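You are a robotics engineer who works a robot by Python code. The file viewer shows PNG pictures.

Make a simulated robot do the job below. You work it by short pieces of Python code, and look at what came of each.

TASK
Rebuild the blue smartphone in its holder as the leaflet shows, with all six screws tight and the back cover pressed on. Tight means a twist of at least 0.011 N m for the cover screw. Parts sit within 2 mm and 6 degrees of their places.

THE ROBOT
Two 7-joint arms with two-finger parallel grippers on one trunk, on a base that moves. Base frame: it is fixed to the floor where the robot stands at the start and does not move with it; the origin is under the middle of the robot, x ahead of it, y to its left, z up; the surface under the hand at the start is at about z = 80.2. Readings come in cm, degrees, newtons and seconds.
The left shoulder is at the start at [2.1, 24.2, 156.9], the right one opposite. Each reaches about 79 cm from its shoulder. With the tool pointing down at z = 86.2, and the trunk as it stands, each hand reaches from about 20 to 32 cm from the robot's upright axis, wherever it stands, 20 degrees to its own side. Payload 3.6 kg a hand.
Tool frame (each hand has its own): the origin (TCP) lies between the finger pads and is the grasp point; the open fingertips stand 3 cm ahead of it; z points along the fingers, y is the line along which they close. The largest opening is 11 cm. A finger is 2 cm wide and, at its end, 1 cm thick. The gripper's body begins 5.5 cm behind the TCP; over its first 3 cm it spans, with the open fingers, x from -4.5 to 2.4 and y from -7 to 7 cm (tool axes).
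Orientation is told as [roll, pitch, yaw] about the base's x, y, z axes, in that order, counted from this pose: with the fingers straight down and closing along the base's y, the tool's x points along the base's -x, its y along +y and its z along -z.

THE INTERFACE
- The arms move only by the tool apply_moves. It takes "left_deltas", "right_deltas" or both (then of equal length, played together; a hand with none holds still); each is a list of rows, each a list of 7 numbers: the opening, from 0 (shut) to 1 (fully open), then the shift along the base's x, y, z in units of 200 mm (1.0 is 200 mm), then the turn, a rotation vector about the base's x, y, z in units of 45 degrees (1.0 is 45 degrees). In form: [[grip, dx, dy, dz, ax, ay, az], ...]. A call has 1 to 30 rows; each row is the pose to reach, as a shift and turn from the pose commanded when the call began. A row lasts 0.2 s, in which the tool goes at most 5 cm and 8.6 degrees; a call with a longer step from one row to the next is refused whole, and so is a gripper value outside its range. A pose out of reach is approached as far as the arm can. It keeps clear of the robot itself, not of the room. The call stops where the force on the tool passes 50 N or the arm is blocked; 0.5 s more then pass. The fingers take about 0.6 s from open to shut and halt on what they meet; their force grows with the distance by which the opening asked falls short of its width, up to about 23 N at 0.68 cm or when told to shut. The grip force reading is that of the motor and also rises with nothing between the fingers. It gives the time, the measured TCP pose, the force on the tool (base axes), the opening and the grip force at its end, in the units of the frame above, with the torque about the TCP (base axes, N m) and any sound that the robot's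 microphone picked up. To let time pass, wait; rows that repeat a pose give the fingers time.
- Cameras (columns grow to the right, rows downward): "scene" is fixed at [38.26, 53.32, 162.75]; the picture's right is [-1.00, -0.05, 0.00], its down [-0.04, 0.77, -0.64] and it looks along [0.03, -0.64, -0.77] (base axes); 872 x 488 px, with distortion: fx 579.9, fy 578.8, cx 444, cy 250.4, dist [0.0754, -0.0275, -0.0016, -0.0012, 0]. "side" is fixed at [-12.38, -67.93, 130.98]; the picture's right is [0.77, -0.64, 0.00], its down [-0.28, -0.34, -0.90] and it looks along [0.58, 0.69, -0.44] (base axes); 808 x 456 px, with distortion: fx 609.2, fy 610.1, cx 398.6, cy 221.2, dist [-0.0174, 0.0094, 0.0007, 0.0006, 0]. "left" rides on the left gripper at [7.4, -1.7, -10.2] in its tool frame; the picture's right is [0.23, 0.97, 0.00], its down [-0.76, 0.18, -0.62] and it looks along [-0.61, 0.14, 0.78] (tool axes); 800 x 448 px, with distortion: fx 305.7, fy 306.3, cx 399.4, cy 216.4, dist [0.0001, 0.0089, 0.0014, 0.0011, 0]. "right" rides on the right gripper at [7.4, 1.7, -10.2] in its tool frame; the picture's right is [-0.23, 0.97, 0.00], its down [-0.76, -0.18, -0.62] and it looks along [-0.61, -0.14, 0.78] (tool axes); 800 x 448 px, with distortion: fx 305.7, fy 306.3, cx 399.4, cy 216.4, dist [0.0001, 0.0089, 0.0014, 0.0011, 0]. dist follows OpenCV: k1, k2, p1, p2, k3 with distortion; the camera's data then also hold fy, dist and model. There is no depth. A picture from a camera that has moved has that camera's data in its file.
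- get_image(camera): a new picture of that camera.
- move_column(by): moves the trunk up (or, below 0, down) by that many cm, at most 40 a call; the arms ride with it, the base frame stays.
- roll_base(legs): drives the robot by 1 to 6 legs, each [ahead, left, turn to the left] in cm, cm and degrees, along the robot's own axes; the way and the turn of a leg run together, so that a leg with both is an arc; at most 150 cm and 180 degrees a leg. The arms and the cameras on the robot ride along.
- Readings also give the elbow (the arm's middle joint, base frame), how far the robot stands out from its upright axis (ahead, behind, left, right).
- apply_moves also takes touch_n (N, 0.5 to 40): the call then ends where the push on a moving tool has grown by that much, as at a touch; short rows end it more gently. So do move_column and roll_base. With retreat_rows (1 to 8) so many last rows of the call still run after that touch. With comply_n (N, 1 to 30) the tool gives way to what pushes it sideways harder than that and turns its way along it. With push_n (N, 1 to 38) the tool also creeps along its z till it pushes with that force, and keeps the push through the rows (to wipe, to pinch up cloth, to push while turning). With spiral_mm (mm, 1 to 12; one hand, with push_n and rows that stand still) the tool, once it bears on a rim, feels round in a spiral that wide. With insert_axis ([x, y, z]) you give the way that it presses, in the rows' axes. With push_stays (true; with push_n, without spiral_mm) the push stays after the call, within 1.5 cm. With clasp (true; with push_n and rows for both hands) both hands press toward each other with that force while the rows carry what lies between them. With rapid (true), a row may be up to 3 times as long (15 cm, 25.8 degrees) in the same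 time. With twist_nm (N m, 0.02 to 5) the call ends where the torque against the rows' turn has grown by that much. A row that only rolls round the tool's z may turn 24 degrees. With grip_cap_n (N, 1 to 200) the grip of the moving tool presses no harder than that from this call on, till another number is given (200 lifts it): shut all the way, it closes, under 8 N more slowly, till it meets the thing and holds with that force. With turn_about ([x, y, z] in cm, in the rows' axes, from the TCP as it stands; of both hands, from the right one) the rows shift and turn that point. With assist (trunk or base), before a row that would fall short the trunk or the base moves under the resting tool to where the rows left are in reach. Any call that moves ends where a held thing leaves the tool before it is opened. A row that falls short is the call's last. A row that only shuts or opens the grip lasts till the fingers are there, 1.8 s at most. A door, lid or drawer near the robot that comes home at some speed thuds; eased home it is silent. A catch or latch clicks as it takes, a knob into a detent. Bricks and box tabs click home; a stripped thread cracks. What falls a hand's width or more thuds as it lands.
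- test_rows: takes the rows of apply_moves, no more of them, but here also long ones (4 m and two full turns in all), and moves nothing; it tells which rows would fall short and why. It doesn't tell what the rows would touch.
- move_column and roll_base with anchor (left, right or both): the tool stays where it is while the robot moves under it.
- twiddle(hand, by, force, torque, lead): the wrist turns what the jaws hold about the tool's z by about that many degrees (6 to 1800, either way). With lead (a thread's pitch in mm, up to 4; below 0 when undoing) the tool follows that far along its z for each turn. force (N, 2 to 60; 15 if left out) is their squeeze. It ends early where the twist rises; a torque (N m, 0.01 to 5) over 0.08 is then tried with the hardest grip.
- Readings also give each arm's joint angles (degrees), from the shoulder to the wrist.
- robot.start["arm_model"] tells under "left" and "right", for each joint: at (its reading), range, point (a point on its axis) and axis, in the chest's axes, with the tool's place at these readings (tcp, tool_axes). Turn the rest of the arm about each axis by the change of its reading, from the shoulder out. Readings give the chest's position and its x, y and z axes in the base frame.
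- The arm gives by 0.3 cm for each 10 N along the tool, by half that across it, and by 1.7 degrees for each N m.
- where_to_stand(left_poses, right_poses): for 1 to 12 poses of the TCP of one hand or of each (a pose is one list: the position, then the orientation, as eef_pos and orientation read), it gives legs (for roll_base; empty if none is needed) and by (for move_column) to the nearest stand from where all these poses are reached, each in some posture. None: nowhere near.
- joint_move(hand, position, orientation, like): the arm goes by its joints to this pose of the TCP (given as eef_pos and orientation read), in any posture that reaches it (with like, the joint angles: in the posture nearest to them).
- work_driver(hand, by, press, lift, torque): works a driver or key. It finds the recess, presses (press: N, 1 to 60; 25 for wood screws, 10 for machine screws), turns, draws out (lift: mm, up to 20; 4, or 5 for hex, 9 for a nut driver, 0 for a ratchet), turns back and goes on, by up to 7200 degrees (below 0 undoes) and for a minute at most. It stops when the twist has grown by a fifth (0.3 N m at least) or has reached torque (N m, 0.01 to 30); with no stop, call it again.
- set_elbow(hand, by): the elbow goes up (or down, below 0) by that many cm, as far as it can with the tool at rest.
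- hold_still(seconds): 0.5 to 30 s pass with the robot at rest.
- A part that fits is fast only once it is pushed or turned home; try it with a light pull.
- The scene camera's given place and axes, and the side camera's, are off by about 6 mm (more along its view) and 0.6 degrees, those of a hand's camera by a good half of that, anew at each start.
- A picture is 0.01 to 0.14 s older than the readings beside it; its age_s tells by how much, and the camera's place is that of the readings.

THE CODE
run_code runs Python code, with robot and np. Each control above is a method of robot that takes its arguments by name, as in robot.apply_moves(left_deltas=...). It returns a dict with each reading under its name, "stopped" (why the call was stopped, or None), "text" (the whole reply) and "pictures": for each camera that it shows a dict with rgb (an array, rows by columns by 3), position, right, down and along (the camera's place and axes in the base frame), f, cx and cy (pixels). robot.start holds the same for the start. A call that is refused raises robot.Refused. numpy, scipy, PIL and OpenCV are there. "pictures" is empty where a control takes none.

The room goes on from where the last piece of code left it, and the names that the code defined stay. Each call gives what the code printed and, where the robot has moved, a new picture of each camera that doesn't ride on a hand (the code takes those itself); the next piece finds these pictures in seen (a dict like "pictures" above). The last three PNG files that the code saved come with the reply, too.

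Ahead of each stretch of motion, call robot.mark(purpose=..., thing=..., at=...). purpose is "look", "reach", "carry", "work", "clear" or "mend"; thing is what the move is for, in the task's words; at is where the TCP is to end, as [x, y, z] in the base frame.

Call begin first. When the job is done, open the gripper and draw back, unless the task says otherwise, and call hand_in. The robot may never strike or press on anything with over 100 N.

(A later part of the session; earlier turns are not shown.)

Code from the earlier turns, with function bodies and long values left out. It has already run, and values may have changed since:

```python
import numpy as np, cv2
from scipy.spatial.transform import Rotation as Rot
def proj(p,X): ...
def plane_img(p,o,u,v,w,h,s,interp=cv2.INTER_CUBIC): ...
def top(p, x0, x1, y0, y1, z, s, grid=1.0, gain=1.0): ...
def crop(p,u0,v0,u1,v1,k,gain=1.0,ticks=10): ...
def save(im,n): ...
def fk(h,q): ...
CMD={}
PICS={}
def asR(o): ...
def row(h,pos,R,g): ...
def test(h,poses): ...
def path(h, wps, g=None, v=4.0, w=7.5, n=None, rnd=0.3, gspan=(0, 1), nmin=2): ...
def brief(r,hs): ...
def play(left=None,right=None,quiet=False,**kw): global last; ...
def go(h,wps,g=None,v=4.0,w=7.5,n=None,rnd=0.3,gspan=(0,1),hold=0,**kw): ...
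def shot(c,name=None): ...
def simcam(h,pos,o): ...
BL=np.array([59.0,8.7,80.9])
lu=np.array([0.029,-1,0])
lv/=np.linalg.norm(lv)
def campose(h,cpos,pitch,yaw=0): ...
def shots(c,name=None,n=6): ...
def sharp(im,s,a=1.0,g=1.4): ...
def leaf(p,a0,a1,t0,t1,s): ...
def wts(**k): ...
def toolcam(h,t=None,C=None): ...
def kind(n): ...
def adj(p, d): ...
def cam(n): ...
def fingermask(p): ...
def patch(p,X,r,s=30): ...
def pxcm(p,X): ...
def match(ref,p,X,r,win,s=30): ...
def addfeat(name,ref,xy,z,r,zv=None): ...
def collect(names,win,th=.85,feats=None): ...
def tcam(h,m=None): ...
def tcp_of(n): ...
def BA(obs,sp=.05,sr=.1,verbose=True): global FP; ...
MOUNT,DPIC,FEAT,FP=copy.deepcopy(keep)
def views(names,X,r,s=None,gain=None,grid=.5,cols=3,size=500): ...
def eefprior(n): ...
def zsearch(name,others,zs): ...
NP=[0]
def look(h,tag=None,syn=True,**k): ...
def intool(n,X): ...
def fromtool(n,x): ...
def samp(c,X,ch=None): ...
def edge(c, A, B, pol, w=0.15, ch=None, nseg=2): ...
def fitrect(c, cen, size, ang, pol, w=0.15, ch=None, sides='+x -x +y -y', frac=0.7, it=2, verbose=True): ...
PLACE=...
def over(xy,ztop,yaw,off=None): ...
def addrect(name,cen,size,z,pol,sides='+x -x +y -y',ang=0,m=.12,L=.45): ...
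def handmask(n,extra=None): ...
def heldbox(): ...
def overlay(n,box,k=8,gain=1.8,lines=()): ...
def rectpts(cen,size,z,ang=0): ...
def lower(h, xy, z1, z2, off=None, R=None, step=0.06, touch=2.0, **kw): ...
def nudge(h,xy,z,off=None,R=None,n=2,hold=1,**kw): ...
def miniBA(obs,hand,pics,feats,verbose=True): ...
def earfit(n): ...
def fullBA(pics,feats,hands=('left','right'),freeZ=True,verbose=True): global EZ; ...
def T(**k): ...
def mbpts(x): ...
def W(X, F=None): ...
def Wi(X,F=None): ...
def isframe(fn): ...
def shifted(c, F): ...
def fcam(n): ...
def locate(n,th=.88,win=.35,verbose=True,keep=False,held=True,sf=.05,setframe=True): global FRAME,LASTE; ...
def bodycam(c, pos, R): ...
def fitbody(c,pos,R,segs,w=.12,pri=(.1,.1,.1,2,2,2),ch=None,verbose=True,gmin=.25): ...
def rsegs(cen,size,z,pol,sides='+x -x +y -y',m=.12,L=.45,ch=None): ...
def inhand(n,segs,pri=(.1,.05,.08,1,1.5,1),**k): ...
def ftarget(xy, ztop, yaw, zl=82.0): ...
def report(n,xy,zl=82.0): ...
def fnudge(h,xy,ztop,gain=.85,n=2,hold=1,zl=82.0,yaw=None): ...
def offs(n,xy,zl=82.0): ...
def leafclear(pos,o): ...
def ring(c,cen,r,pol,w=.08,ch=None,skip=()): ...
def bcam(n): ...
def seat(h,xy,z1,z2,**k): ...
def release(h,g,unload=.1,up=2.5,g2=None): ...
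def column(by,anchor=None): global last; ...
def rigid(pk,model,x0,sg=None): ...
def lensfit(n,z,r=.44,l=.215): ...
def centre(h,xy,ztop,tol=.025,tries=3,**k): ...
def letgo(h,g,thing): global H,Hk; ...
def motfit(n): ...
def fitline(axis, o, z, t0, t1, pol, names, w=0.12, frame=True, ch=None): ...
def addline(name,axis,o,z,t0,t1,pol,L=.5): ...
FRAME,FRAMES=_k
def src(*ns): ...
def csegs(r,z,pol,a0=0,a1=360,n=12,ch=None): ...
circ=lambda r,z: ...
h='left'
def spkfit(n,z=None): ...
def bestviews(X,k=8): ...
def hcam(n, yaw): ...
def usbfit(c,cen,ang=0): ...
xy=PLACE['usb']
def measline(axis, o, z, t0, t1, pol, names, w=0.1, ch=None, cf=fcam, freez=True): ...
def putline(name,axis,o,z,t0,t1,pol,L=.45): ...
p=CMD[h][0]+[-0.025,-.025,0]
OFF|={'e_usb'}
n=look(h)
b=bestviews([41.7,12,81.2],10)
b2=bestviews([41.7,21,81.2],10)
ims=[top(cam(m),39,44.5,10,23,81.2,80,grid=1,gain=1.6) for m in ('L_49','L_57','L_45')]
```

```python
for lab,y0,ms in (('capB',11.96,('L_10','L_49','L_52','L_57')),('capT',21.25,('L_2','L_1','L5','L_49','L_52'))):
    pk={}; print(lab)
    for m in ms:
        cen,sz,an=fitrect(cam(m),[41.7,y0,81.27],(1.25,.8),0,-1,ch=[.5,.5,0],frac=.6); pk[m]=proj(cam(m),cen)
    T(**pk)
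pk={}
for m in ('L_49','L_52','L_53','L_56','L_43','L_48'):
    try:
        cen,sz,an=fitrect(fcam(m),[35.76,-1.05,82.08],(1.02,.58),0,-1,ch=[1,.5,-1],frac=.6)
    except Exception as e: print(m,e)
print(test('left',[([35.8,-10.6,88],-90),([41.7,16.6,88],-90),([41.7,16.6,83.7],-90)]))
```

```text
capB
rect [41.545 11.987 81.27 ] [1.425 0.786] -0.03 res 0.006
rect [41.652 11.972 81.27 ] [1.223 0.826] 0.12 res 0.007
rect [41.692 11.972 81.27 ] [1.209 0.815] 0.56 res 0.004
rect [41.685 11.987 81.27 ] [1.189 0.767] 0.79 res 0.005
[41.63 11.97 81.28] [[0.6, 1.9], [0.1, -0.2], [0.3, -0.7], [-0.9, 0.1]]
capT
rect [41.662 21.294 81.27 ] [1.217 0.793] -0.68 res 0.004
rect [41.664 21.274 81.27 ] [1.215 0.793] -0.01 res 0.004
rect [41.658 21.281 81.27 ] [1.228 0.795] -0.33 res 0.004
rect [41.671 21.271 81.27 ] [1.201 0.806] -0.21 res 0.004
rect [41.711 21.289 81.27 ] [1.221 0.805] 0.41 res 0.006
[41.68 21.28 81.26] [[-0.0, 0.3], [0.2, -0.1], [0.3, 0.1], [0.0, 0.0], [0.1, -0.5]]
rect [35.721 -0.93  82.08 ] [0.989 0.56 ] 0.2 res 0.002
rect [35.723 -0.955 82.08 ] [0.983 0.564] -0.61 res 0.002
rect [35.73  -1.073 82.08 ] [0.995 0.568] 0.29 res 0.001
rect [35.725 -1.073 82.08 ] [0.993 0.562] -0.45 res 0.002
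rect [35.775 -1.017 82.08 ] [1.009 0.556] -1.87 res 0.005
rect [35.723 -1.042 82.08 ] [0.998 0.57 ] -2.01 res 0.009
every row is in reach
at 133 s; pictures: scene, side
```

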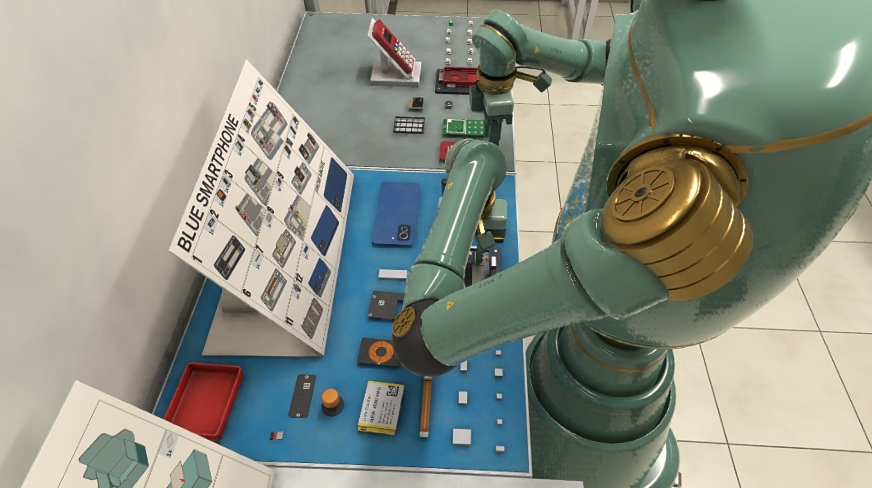

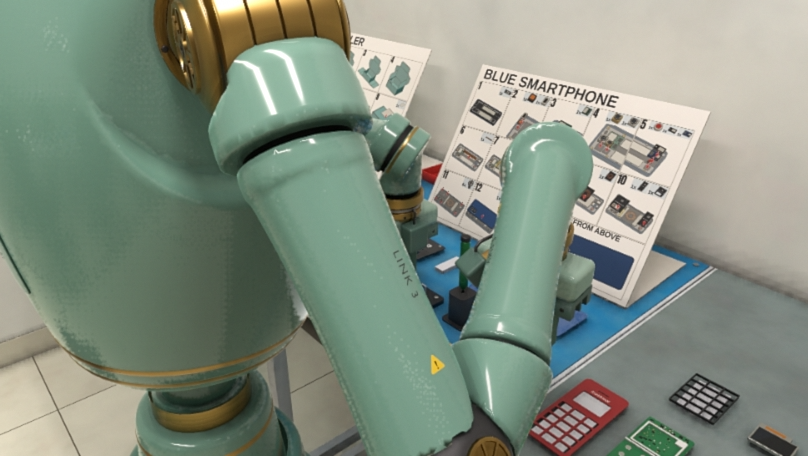

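```python
PLACE['flex']=(35.75,-5.67)
robot.mark(purpose='reach',thing='flex cable',at=[41.68,16.63,83.75])
r=go('left',[([35.8,-10.6,88.3],-90),([41.5,15.8,87.8],-90),([41.68,16.63,84.6],-90)],hold=1)
n=look('left')
save(np.clip(PICS[n]['rgb']*1.5,0,255).astype(np.uint8),'b.png')
save(top(cam(n),39,44.5,10,23,80.87,110,grid=.5,gain=1.6),'a.png')
```

```text
left t 136.1 pos [41.7, 16.53, 84.65] ori [-0.1, 0.0, -90.1] F [1.3, -0.3, -0.6] gap 2.36 gF 0.0 q [38, 66, -70, 130, 79, -94, 14]
  >> left joints allow a turn about the tool's z of: [180.0, -160.0]
L_70 TCP [41.691 16.584 84.58 ] [-0.08, -0.01, -90.11] read [41.7  16.53 84.65] cmd [41.68 16.63 84.6 ] feat 10+0 med 0.26 max 0.83
at 136 s; pictures: scene, side, b.png, a.png
```

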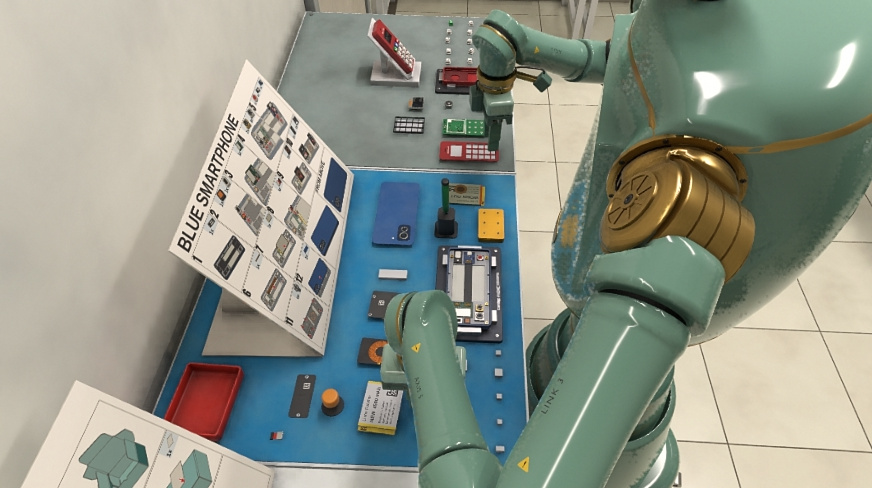

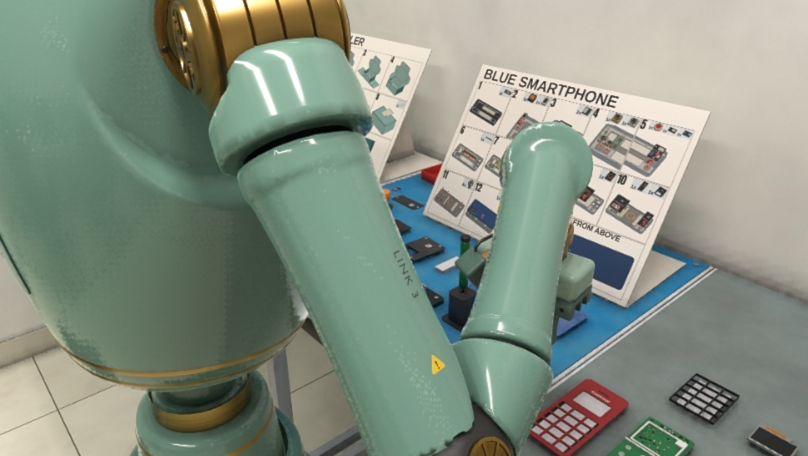

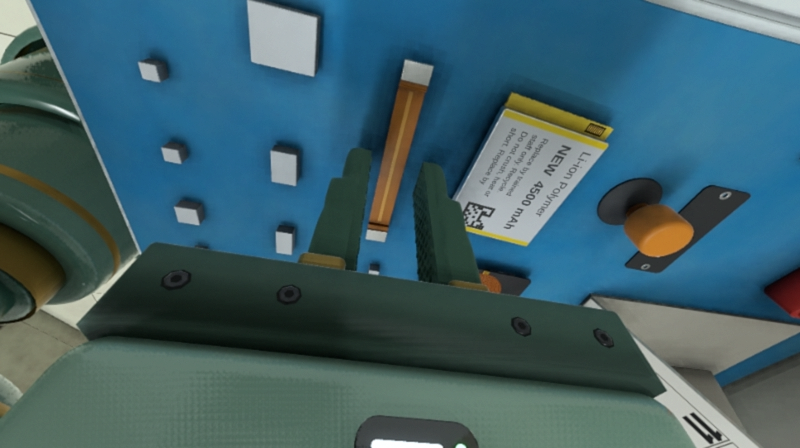

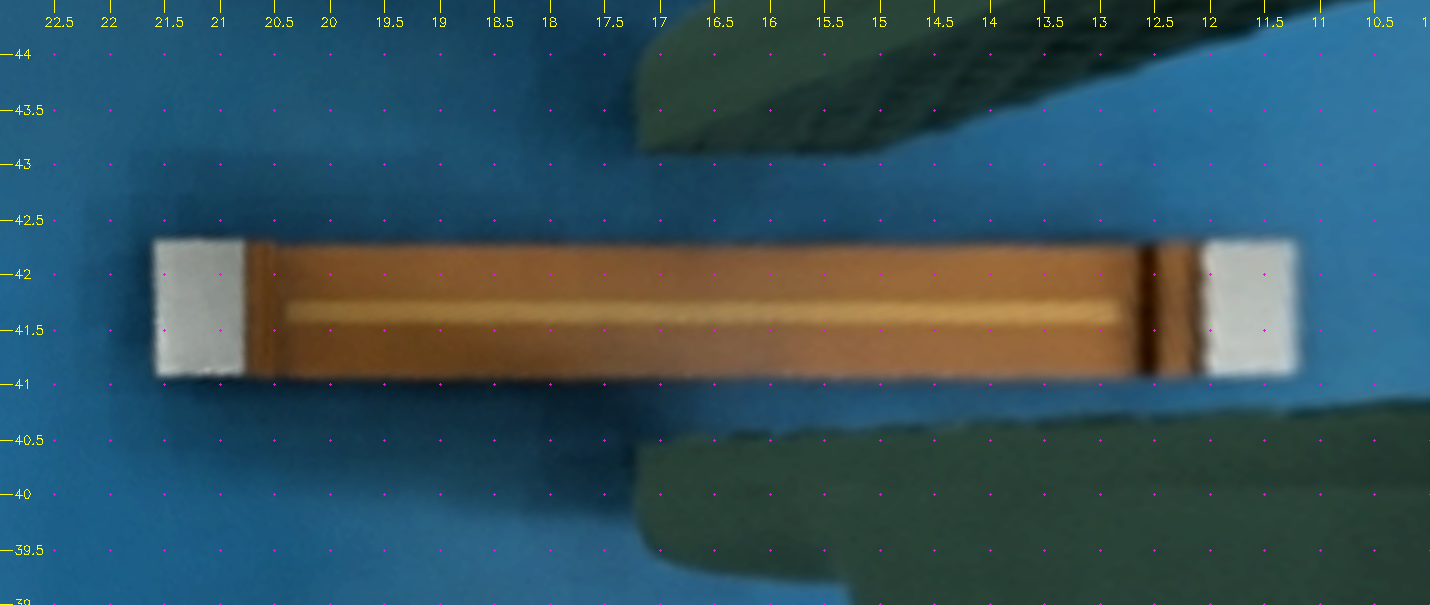

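```python
nm=['L_49','L_52','L_57','L_70','L_2']
a=measline(0,41.06,80.87,17.5,19.5,1,nm,ch=[1,0,-1],cf=cam,w=.15); b=measline(0,42.27,80.87,17.5,19.5,-1,nm,ch=[1,0,-1],cf=cam,w=.15)
a=measline(0,41.57,80.87,17.5,19.5,1,nm,ch=[0,1,0],cf=cam,w=.15); b=measline(0,41.77,80.87,17.5,19.5,-1,nm,ch=[0,1,0],cf=cam,w=.15)
def flexfit(c,cen,ang=0):
    cen=np.array(cen,float); Rz=Rot.from_euler('z',ang,degrees=True).as_matrix()
    a,_,_=fitrect(c,cen+Rz@[0,4.652,0],(1.21,.8),ang,-1,ch=[.5,.5,0],frac=.6); b,_,_=fitrect(c,cen-Rz@[0,4.652,0],(1.21,.8),ang,-1,ch=[.5,.5,0],frac=.6)
    d=a-b; ang=np.degrees(np.arctan2(-d[0],d[1])); print('flex centre',((a+b)/2).round(3),'yaw',ang.round(2),'len',np.linalg.norm(d).round(3)); return (a+b)/2,ang
flexfit(cam(n),[41.67,16.63,81.27])
```

```text
[('L_49', np.float64(41.068), np.float64(-0.78), 4), ('L_52', np.float64(41.099), np.float64(-0.85), 4), ('L_57', np.float64(41.067), np.float64(0.66), 3), ('L_70', np.float64(41.055), np.float64(-0.06), 4), ('L_2', np.float64(41.066), np.float64(-0.89), 4)]
 -> o 41.067 z 80.880 res [ 0.007 -0.023 -0.007  0.013  0.01 ]
[('L_49', np.float64(42.301), np.float64(-0.87), 2), ('L_52', np.float64(42.336), np.float64(-0.95), 4), ('L_57', np.float64(42.296), np.float64(0.6), 3), ('L_70', np.float64(42.276), np.float64(-0.15), 4), ('L_2', np.float64(42.294), np.float64(-0.98), 4)]
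 -> o 42.294 z 80.884 res [ 0.005 -0.029 -0.011  0.021  0.014]
[('L_49', np.float64(41.599), np.float64(-0.82), 3), ('L_52', np.float64(41.625), np.float64(-0.9), 4), ('L_57', np.float64(41.575), np.float64(0.64), 3), ('L_70', np.float64(41.571), np.float64(-0.1), 4), ('L_2', np.float64(41.588), np.float64(-0.92), 4)]
 -> o 41.582 z 80.892 res [ 0.002 -0.023 -0.007  0.014  0.015]
[('L_49', np.float64(41.806), np.float64(-0.84), 3), ('L_52', np.float64(41.847), np.float64(-0.91), 4), ('L_57', np.float64(41.756), np.float64(0.63), 3), ('L_70', np.float64(41.752), np.float64(-0.11), 4), ('L_2', np.float64(41.803), np.float64(-0.94), 4)]
 -> o 41.772 z 80.917 res [ 0.006 -0.032 -0.013  0.025  0.014]
rect [41.661 21.275 81.27 ] [1.196 0.779] 0.57 res 0.002
rect [41.654 12.    81.27 ] [1.182 0.796] 1.21 res 0.004
flex centre [41.657 16.637 81.27 ] yaw -0.04 len 9.275
at 136 s; pictures: none, as the robot has not moved
```

```python
OFF|={'fx1','fx2','fx1n','fx2n'}
r=go('left',[([41.66,16.63,83.76],-90.05)],n=3,hold=1)
n=look('left'); flexfit(cam(n),[41.67,16.63,81.27])
```

```text
left t 136.9 pos [41.73, 16.46, 83.78] ori [-0.1, 0.0, -90.0] F [0.0, -0.1, 0.6] gap 2.36 gF 0.1 q [37, 65, -70, 129, 78, -93, 13]
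  >> left joints allow a turn about the tool's z of: [180.0, -160.0]
L_71 TCP [41.732 16.576 83.768] [-0.12, 0.02, -90.06] read [41.73 16.46 83.78] cmd [41.66 16.63 83.76] feat 4+0 med 0.43 max 0.68
rect [41.683 21.288 81.27 ] [1.195 0.778] 1.07 res 0.003
rect [41.672 12.007 81.27 ] [1.186 0.797] 1.34 res 0.003
flex centre [41.678 16.648 81.27 ] yaw -0.07 len 9.281
at 137 s; pictures: scene, side
```

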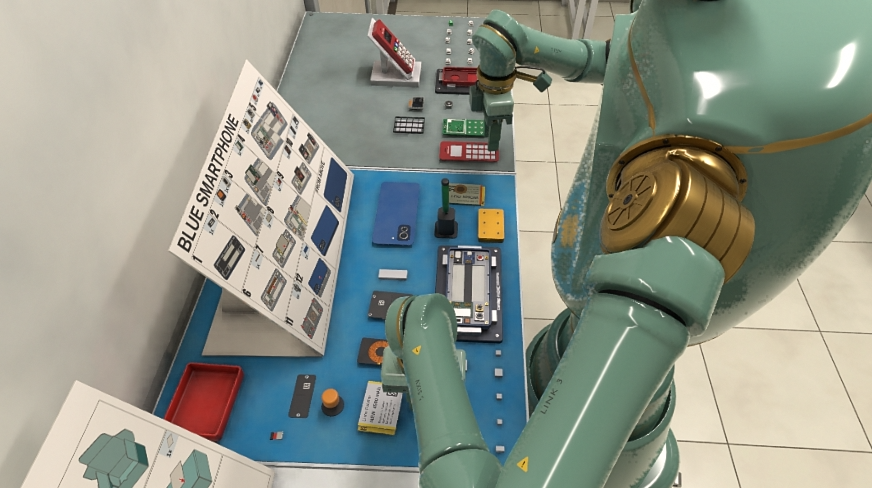

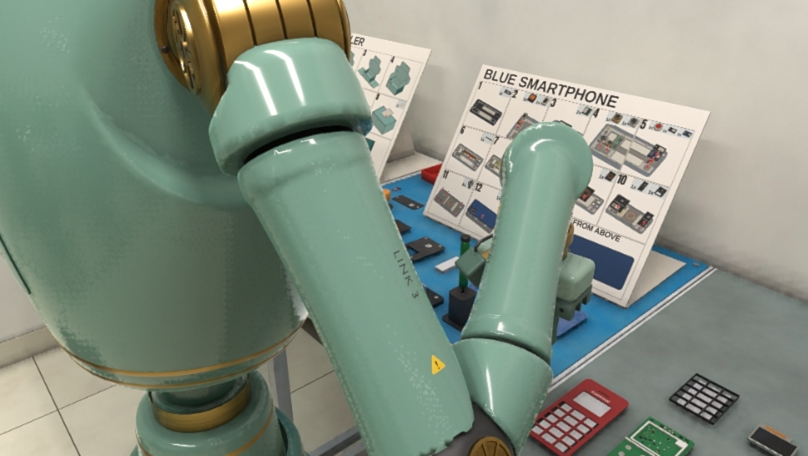

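```python
r=play(left=[(CMD[h][0]+[-.02,0,0],CMD[h][1],0.0)]*4,grip_cap_n=8)
n=look(h)
cen,an=flexfit(cam(n),[41.69,16.63,81.27])
H=dict(hand='left',top=intool(n,cen),h=.44,size=(10.1,1.25)); print(H)
flexfit(hcam(n,-90),asR(-90)@H['top'])
save(top(cam(n),39,44.5,10,23,80.87,110,grid=.5,gain=1.6),'a.png')
```

```text
left t 138.7 pos [41.83, 16.53, 83.83] ori [-0.2, 0.0, -90.1] F [0.4, 0.1, 0.2] gap 1.14 gF 8.8 q [37, 66, -70, 129, 78, -93, 13]
  >> left_mean force: [0.15, 0.03, -0.1]
  >> right_mean force: [0.17, 0.07, 0.44]
  >> left joints allow a turn about the tool's z of: [180.0, -160.0]
L_72 TCP [41.672 16.602 83.83 ] [-0.19, 0.01, -90.12] read [41.83 16.53 83.83] cmd [41.71 16.58 83.77] feat 4+0 med 0.19 max 0.77
rect [41.676 21.27  81.27 ] [1.195 0.778] 0.76 res 0.003
rect [41.651 12.062 81.27 ] [1.19  0.733] -4.9 res 0.033
flex centre [41.664 16.666 81.27 ] yaw -0.16 len 9.208
{'hand': 'left', 'top': array([ 0.06367597, -0.00053715,  2.56037902]), 'h': 0.44, 'size': (10.1, 1.25)}
rect [ 0.003  4.668 -2.56 ] [1.196 0.778] 0.85 res 0.003
rect [-0.006 -4.576 -2.56 ] [1.186 0.678] -0.16 res 0.043
flex centre [-0.002  0.046 -2.56 ] yaw -0.05 len 9.244
at 139 s; pictures: scene, side, a.png
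```

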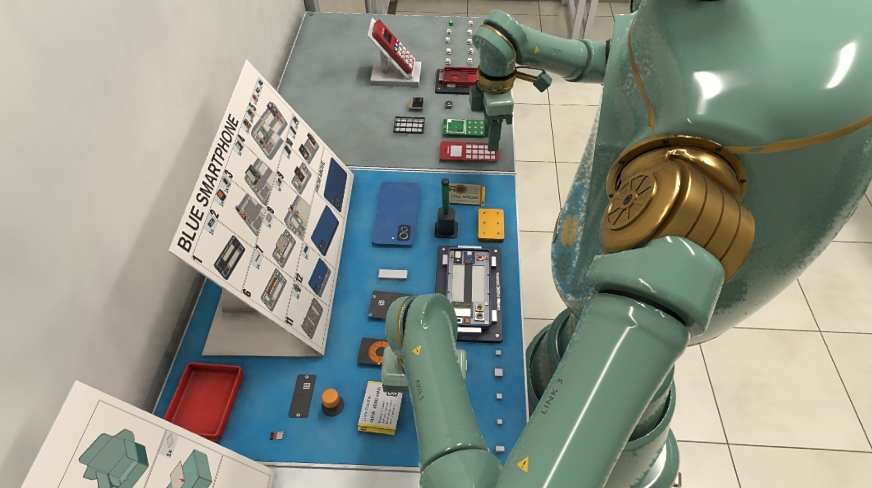

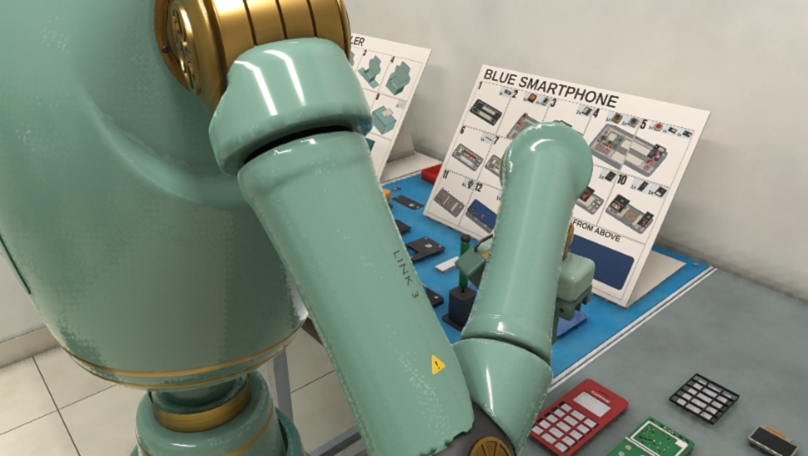

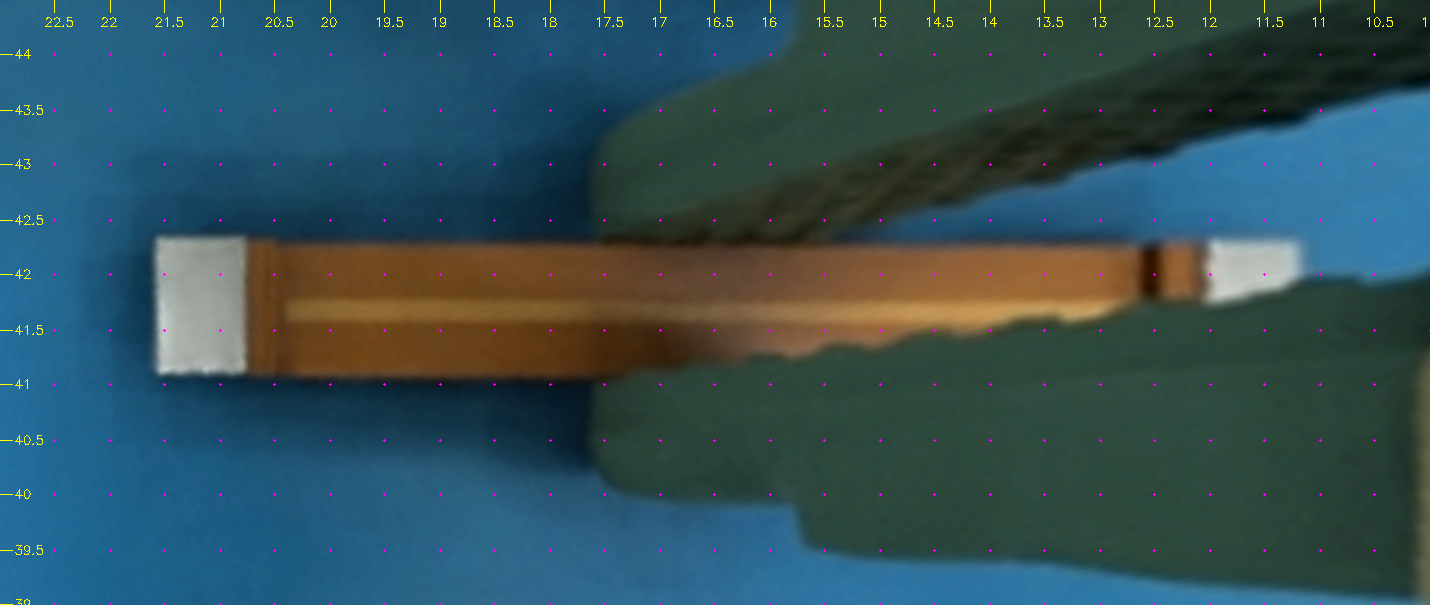

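```python
H['top']=np.array([.025,0,2.56]); xy=PLACE['flex']
tp=ftarget(xy,82.85,-90); print(tp[0])
p0=CMD['left'][0]
wps=[(p0+[0,0,3.9],CMD[h][1]),(tp[0]+[.1,.5,2.0],tp[1]),(tp[0],tp[1])]
robot.mark(purpose='carry',thing='flex cable',at=[35.78,-5.67,85.0])
r=go('left',wps,hold=1)
n=look('left'); report(n,xy)
c=hcam(n,-90); fitrect(c,[0,4.668,-2.56],(1.21,.8),0,-1,ch=[.5,.5,0],frac=.6)
save(np.clip(PICS[n]['rgb']*1.8,0,255).astype(np.uint8),'b.png')
save(top(fcam(n),32.5,39,-12,1.5,82.06,110,gain=1.8,grid=.5),'a.png')
save(top(c,-2.7,2.8,-6.6,6.4,-2.95,110,grid=.5,gain=1.6),'c.png')
```

```text
[35.78100988 -5.66642664 85.40869181]
  left t 141.1 pos [35.98, -5.59, 85.41] ori [0.3, 0.0, -90.1] F [0.2, -0.6, -0.7] gap 1.14 gF 8.6 q [48, 22, -83, 120, 88, -124, 56]
  >> left joints allow a turn about the tool's z of: [220.0, -110.0]
L_73 TCP [35.897 -5.564 85.475] [0.27, 0.08, -90.09] read [35.98 -5.59 85.41] cmd [35.78 -5.67 85.41] feat 15+0 med 0.47 max 1.54 | edges 27 med 0.08 | frame [ 0.035  0.029 -0.002 -0.015  0.006 -0.055]
part top (frame) [35.874 -5.564 82.917] off [0.124 0.106] ori (frame) [  0.28   0.09 -90.04]
rect [ 0.014  4.671 -2.56 ] [1.189 0.787] 0.4 res 0.004
at 141 s; pictures: scene, side, b.png, a.png, c.png
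```

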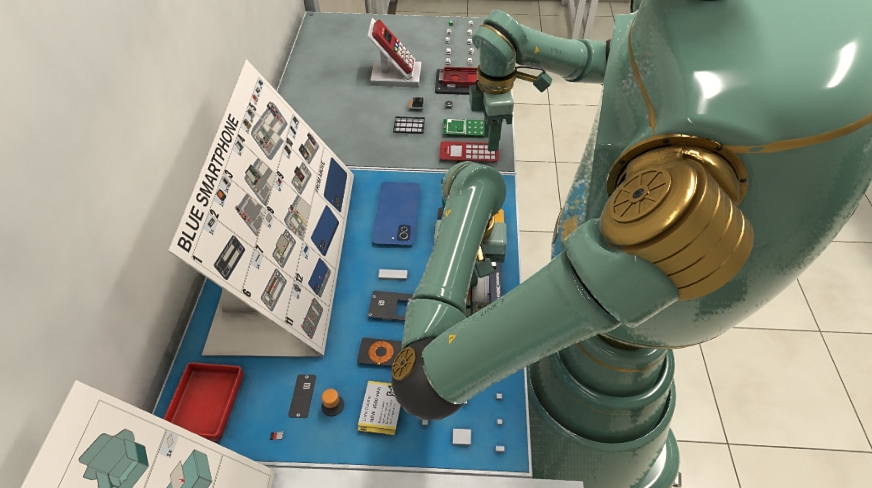

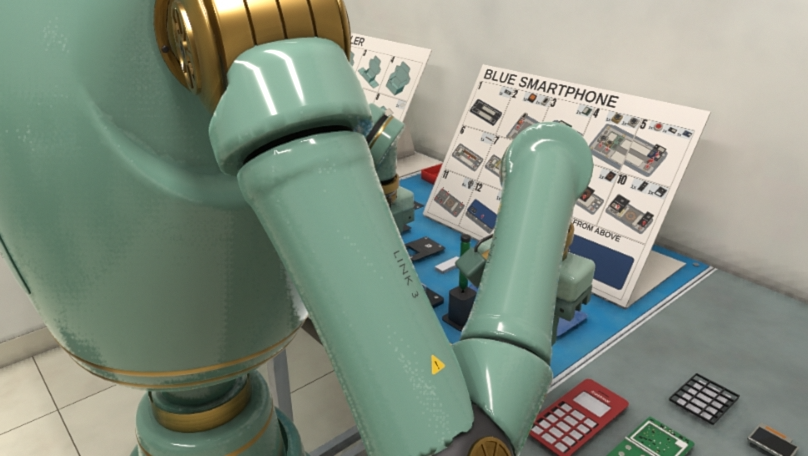

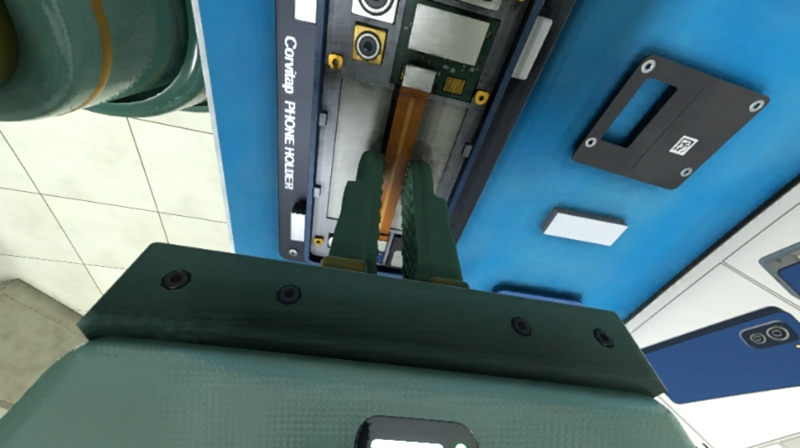

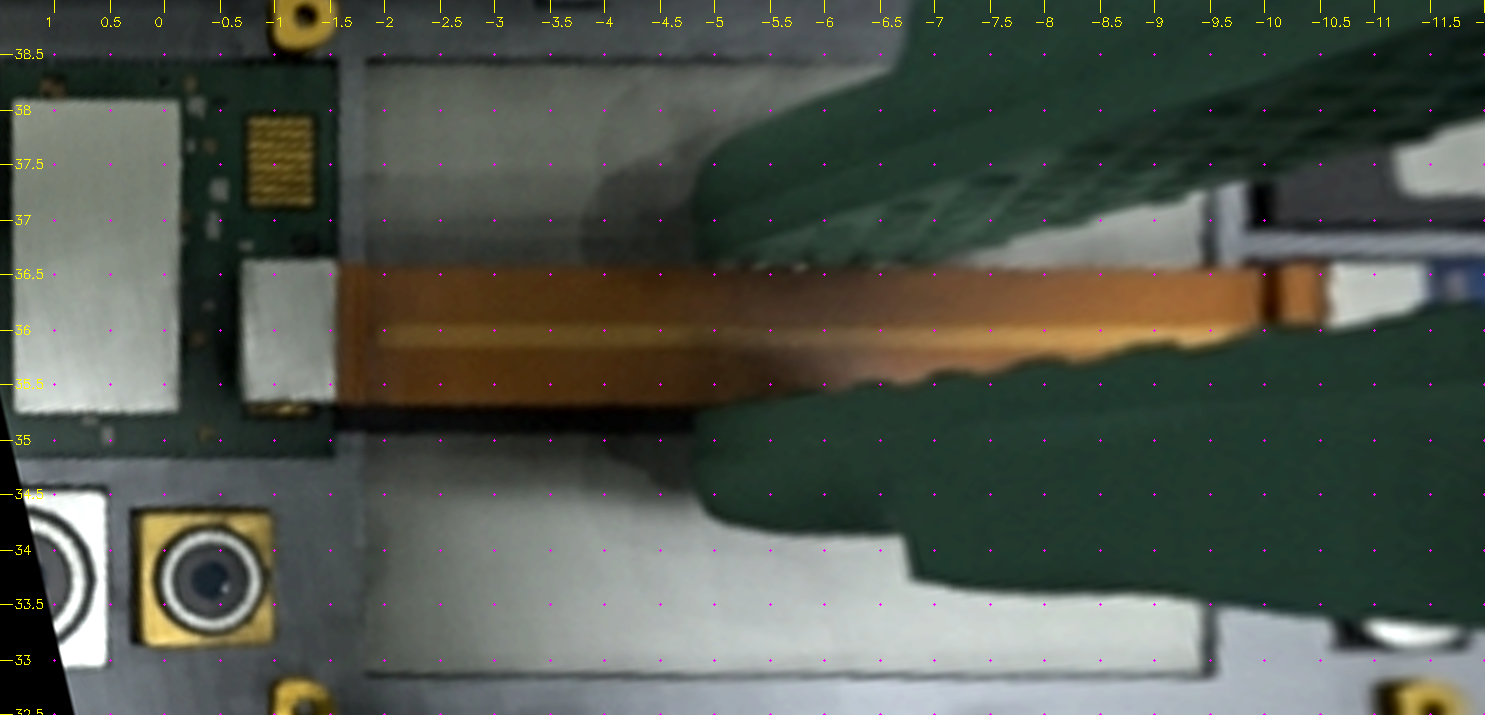

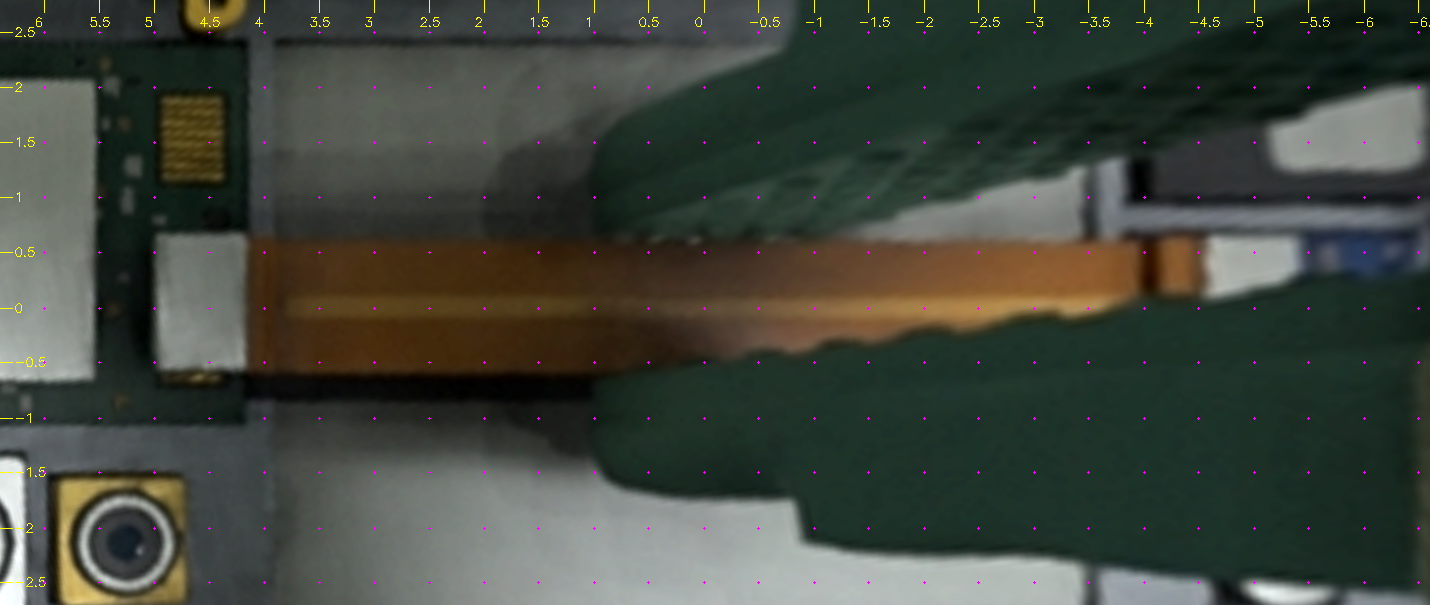

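```python
BOSS={k:FEAT[k]['X'].copy() for k in ('b1','b2','b3','b4','b5','b6')}; print(BOSS)
def visible(n,X,r=.4,c=None):
    c=fcam(n) if c is None else c; P_=np.array(X)+np.array([[a*r,b*r,0] for a in(-1,0,1) for b in(-1,0,1)])
    if ((P_-c['position'])@c['along']).min()<1: return False
    uv=np.round(proj(c,P_)).astype(int)
    if uv.min()<3 or uv[:,0].max()>796 or uv[:,1].max()>444: return False
    return not handmask(n)[uv[:,1],uv[:,0]].any()
names=[m for m in PICS if m[:2]=='L_' and m in FRAMES and int(m[2:])>=36]
rows=[]
for k,X in BOSS.items():
    l=sorted([(pxcm(fcam(m),X),m) for m in names if visible(m,X)],reverse=True)
    sel=[]; 
    for s,m in l:
        if all(np.linalg.norm(fcam(m)['position']-fcam(q)['position'])>3 for q in sel): sel.append(m)
    print(k,sel)
    ims=[top(fcam(m),X[0]-.6,X[0]+.6,X[1]-.6,X[1]+.6,X[2],160,grid=0,gain=1.6) for m in sel[:7]]
    for im,m in zip(ims,sel): cv2.putText(im,m,(2,14),0,.45,(255,255,255),1); cv2.drawMarker(im,(96,96),(0,255,255),0,10)
    rows.append(np.hstack(ims+[np.zeros_like(ims[0])]*(7-len(ims))))
save(np.vstack(rows),'a.png')
```

```text
{'b1': array([38.80995132,  2.60837011, 82.21901663]), 'b2': array([38.77276073, -1.19317958, 82.3       ]), 'b3': array([ 38.76289311, -11.25815039,  82.3       ]), 'b4': array([32.56602873,  2.56638305, 82.3       ]), 'b5': array([32.56602873, -1.18331196, 82.3       ]), 'b6': array([ 32.56602873, -11.25815039,  82.3       ])}
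b1 ['L_52', 'L_56', 'L_42', 'L_37', 'L_38']
b2 ['L_73', 'L_52', 'L_56', 'L_48', 'L_37', 'L_38']
b3 ['L_56', 'L_42', 'L_37', 'L_38']
b4 ['L_56', 'L_44', 'L_40', 'L_48', 'L_37', 'L_39']
b5 ['L_73', 'L_56', 'L_43', 'L_41', 'L_48', 'L_37', 'L_39']
b6 ['L_56', 'L_41', 'L_48']
Traceback (most recent call last):
  File "code124", line 19, in <module>
    save(np.vstack(rows),'a.png')
         ~~~~~~~~~^^^^^^
ValueError: all the input array dimensions except for the concatenation axis must match exactly, but along dimension 1, the array at index 0 has size 1344 and the array at index 2 has size 1337
at 141 s; pictures: none, as the robot has not moved
```

```python
def tile(c,X,r=.6,s=192,gain=1.6,lab=''):
    im=plane_img(c,[X[0]+r,X[1]+r,X[2]],[0,-1,0],[-1,0,0],2*r,2*r,s/(2*r)); im=cv2.resize(np.clip(im*float(gain),0,255).astype(np.uint8),(s,s)).copy()
    cv2.putText(im,lab,(2,14),0,.45,(255,255,255),1); cv2.drawMarker(im,(s//2,s//2),(0,255,255),0,10); return im
def sheet(rows):
    k=max(len(r) for r in rows); z=np.zeros_like([r for r in rows if r][0][0]); return np.vstack([np.hstack(r+[z]*(k-len(r))) for r in rows])
rows=[]; SEL={}
for k,X in BOSS.items():
    l=sorted([(pxcm(fcam(m),X),m) for m in names if visible(m,X)],reverse=True); sel=[]
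    for s,m in l:
        if all(np.linalg.norm(fcam(m)['position']-fcam(q)['position'])>3 for q in sel): sel.append(m)
    SEL[k]=sel; rows.append([tile(fcam(m),[X[0],X[1],82.3],lab=k+' '+m) for m in sel[:7]])
save(sheet(rows),'a.png')
```

```text
at 141 s; pictures: a.png
```

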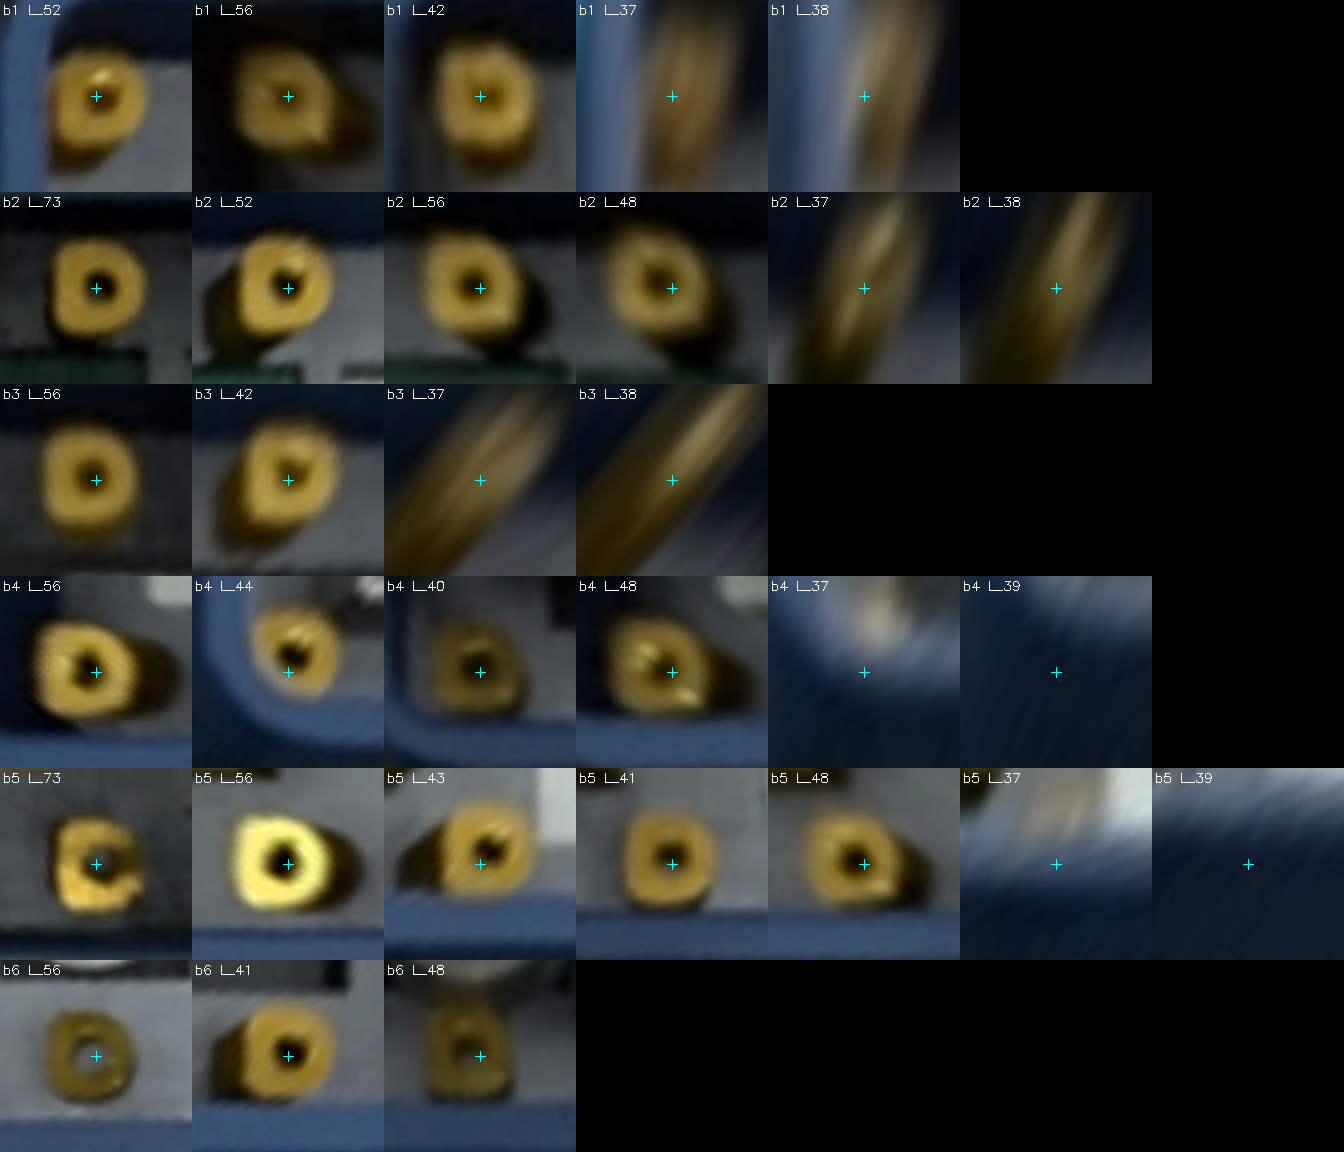

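```python
GOLD=[1,.7,-1]
def bossuv(c,X):
    cen=np.array(X,float)
    for _ in range(2): cen,r,res=ring(c,cen,.29,-1,w=.09,ch=GOLD)
    return cen,r,res
obs=[]
for k,X in BOSS.items():
    A=[];b=[];t=[]
    for m in names:
        if m in('L_37','L_38','L_39') or not visible(m,X,.35) or (k,m) in(('b4','L_44'),('b4','L_45'),('b4','L_43')): continue
        c=fcam(m); cen,r,res=bossuv(c,[X[0]+.01,X[1]+.02,82.36])
        if res<.06 and abs(r-.29)<.03:
            s=(cen-c['position'])[:2]/(cen-c['position'])[2]; obs.append((k,m,cen[:2],s))
ks=list(BOSS); A=[];b=[]
for k,m,xy_,s in obs:
    for a in (0,1):
        r_=np.zeros(13); r_[2*ks.index(k)+a]=1; r_[12]=-s[a]; A.append(r_); b.append(xy_[a])
A=np.array(A); b=np.array(b); x=np.linalg.lstsq(A,b,rcond=None)[0]; e=(b-A@x).reshape(-1,2)
print(x[:12].reshape(6,2).round(3),82.36+x[12],e.std(0))
for m in names:
    ee=[(o[0],e[i].round(3).tolist()) for i,o in enumerate(obs) if o[1]==m]
    if ee: print(m,np.mean([q[1] for q in ee],0).round(3),len(ee),FRAMES[m][[0,1,5]].round(3))
```

```text
[[ 38.771   2.609]
 [ 38.774  -1.148]
 [ 38.778 -11.236]
 [ 32.567   2.604]
 [ 32.574  -1.161]
 [ 32.58  -11.218]] 82.32794909655408 [0.00909828 0.01872088]
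L_36 [ 0.003 -0.005] 4 [0.032 0.005 0.059]
L_40 [ 0.   -0.01] 4 [0.05  0.004 0.056]
L_41 [ 0.005 -0.006] 3 [0.044 0.004 0.077]
L_42 [ 0.005 -0.02 ] 3 [ 0.032 -0.01   0.086]
L_43 [ 0.048 -0.029] 1 [ 0.032 -0.01   0.086]
L_46 [0.003 0.013] 3 [ 0.033 -0.01  -0.051]
L_47 [0.003 0.011] 3 [ 0.033 -0.01  -0.057]
L_48 [-0.002  0.021] 4 [ 0.033 -0.013 -0.086]
L_49 [0.002 0.034] 2 [ 0.038 -0.013 -0.07 ]
L_50 [0.004 0.034] 2 [ 0.033 -0.013 -0.087]
L_51 [-0.     0.018] 2 [ 0.043 -0.013 -0.09 ]
L_52 [0.004 0.008] 2 [ 0.056 -0.013 -0.099]
L_53 [-0.007 -0.008] 4 [ 0.037  0.012 -0.042]
L_54 [-0.004 -0.008] 4 [ 0.034  0.012 -0.011]
L_55 [-0.006 -0.007] 4 [ 0.034  0.012 -0.004]
L_56 [-0.007 -0.001] 5 [ 0.035  0.01  -0.006]
L_73 [-0.01  -0.039] 2 [ 0.035  0.029 -0.055]
at 141 s; pictures: none, as the robot has not moved
```

```python
BOSS={k:np.array([x[2*i],x[2*i+1],82.33]) for i,k in enumerate(ks)}
BOFF=set()
def bossfix(n):
    global FRAME
    e=[]
    for k,X in BOSS.items():
        c=fcam(n)
        if k in BOFF or not visible(n,X,.35) or pxcm(c,X)<12: continue
        if H.get('hand')==kind(n):
            uv=np.round(proj(c,X)).astype(int)
            if handmask(n,heldbox())[uv[1]-4:uv[1]+5,uv[0]-4:uv[0]+5].any(): continue
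        cen,r,res=bossuv(c,X)
        if res<.06 and abs(r-.29)<.03: e.append((cen-X)[:2])
    if e:
        d=np.mean(e,0); FRAMES[n]=FRAMES[n].copy(); FRAMES[n][1]+=d[1]*len(e)/(len(e)+.3); FRAME=FRAMES[n].copy(); print('   bosses',len(e),d.round(3))
def look(h,tag=None,syn=True,**k):
    NP[0]+=1; n=h[0].upper()+'_%d'%NP[0]+(tag or ''); p=shots(h,n,2); p['hand']=h
    pose=locate(n,**k)
    if syn: CMD[h]=pose
    if len(LASTE[1])>=5: bossfix(n)
    return n
bossfix(n); report(n,xy)
fnudge('left',xy,82.5,gain=.6,n=3)
n=look('left'); report(n,xy)
```

```text
bosses 2 [-0.01  -0.038]
part top (frame) [35.874 -5.531 82.917] off [0.124 0.14 ] ori (frame) [  0.28   0.09 -90.04]
delta [-0.075 -0.084 -0.417]
  left t 142.0 pos [35.74, -5.72, 85.05] ori [0.3, -0.1, -90.1] F [-0.1, -0.1, 0.1] gap 1.14 gF 8.3 q [48, 22, -84, 119, 87, -123, 56]
  >> left joints allow a turn about the tool's z of: [220.0, -110.0]
L_74 TCP [35.725 -5.653 85.005] [0.22, -0.0, -90.08] read [35.74 -5.72 85.05] cmd [35.82 -5.65 85.06] feat 15+0 med 0.34 max 1.57 | edges 25 med 0.06 | frame [ 0.036 -0.005 -0.002 -0.015  0.011 -0.039]
   bosses 2 [-0.013 -0.007]
part top (frame) [35.699 -5.616 82.447] off [-0.05   0.054] ori (frame) [  0.23   0.01 -90.04]
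at 142 s; pictures: scene, side
```

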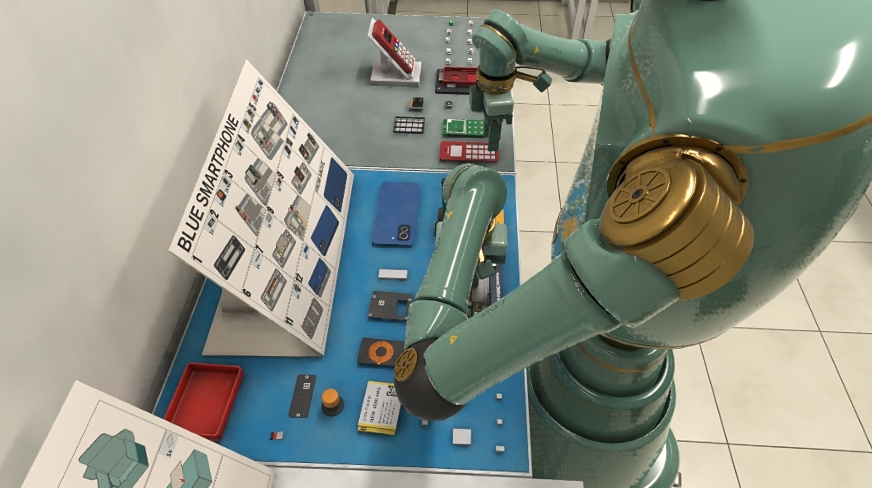

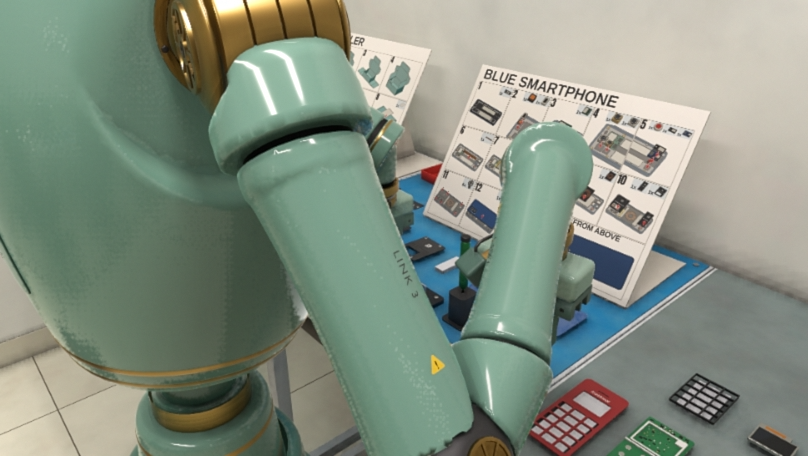

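```python
p=CMD[h][0]+[0.022,-.04,-.01]
r=play(left=[(p,CMD[h][1],0.0)]*3)
n=look(h); report(n,xy)
save(top(fcam(n),32.5,39,-12,1.5,82.06,110,gain=1.8,grid=.5),'a.png')
```

```text
left t 142.8 pos [35.69, -5.73, 85.03] ori [0.3, -0.1, -90.1] F [0.0, 0.3, 0.6] gap 1.14 gF 8.8 q [48, 22, -84, 119, 87, -123, 56]
  >> left_mean force: [0.21, 0.51, 0.34]
  >> right_mean force: [0.06, 0.22, 0.2]
  >> left joints allow a turn about the tool's z of: [220.0, -110.0]
L_75 TCP [35.675 -5.666 84.982] [0.22, -0.0, -90.07] read [35.69 -5.73 85.03] cmd [35.75 -5.69 85.  ] feat 14+0 med 0.32 max 1.48 | edges 25 med 0.11 | frame [ 0.04  -0.011 -0.001 -0.017  0.009 -0.018]
   bosses 2 [-0.013 -0.   ]
part top (frame) [35.646 -5.629 82.423] off [-0.104  0.041] ori (frame) [  0.22   0.02 -90.06]
at 143 s; pictures: scene, side, a.png
```

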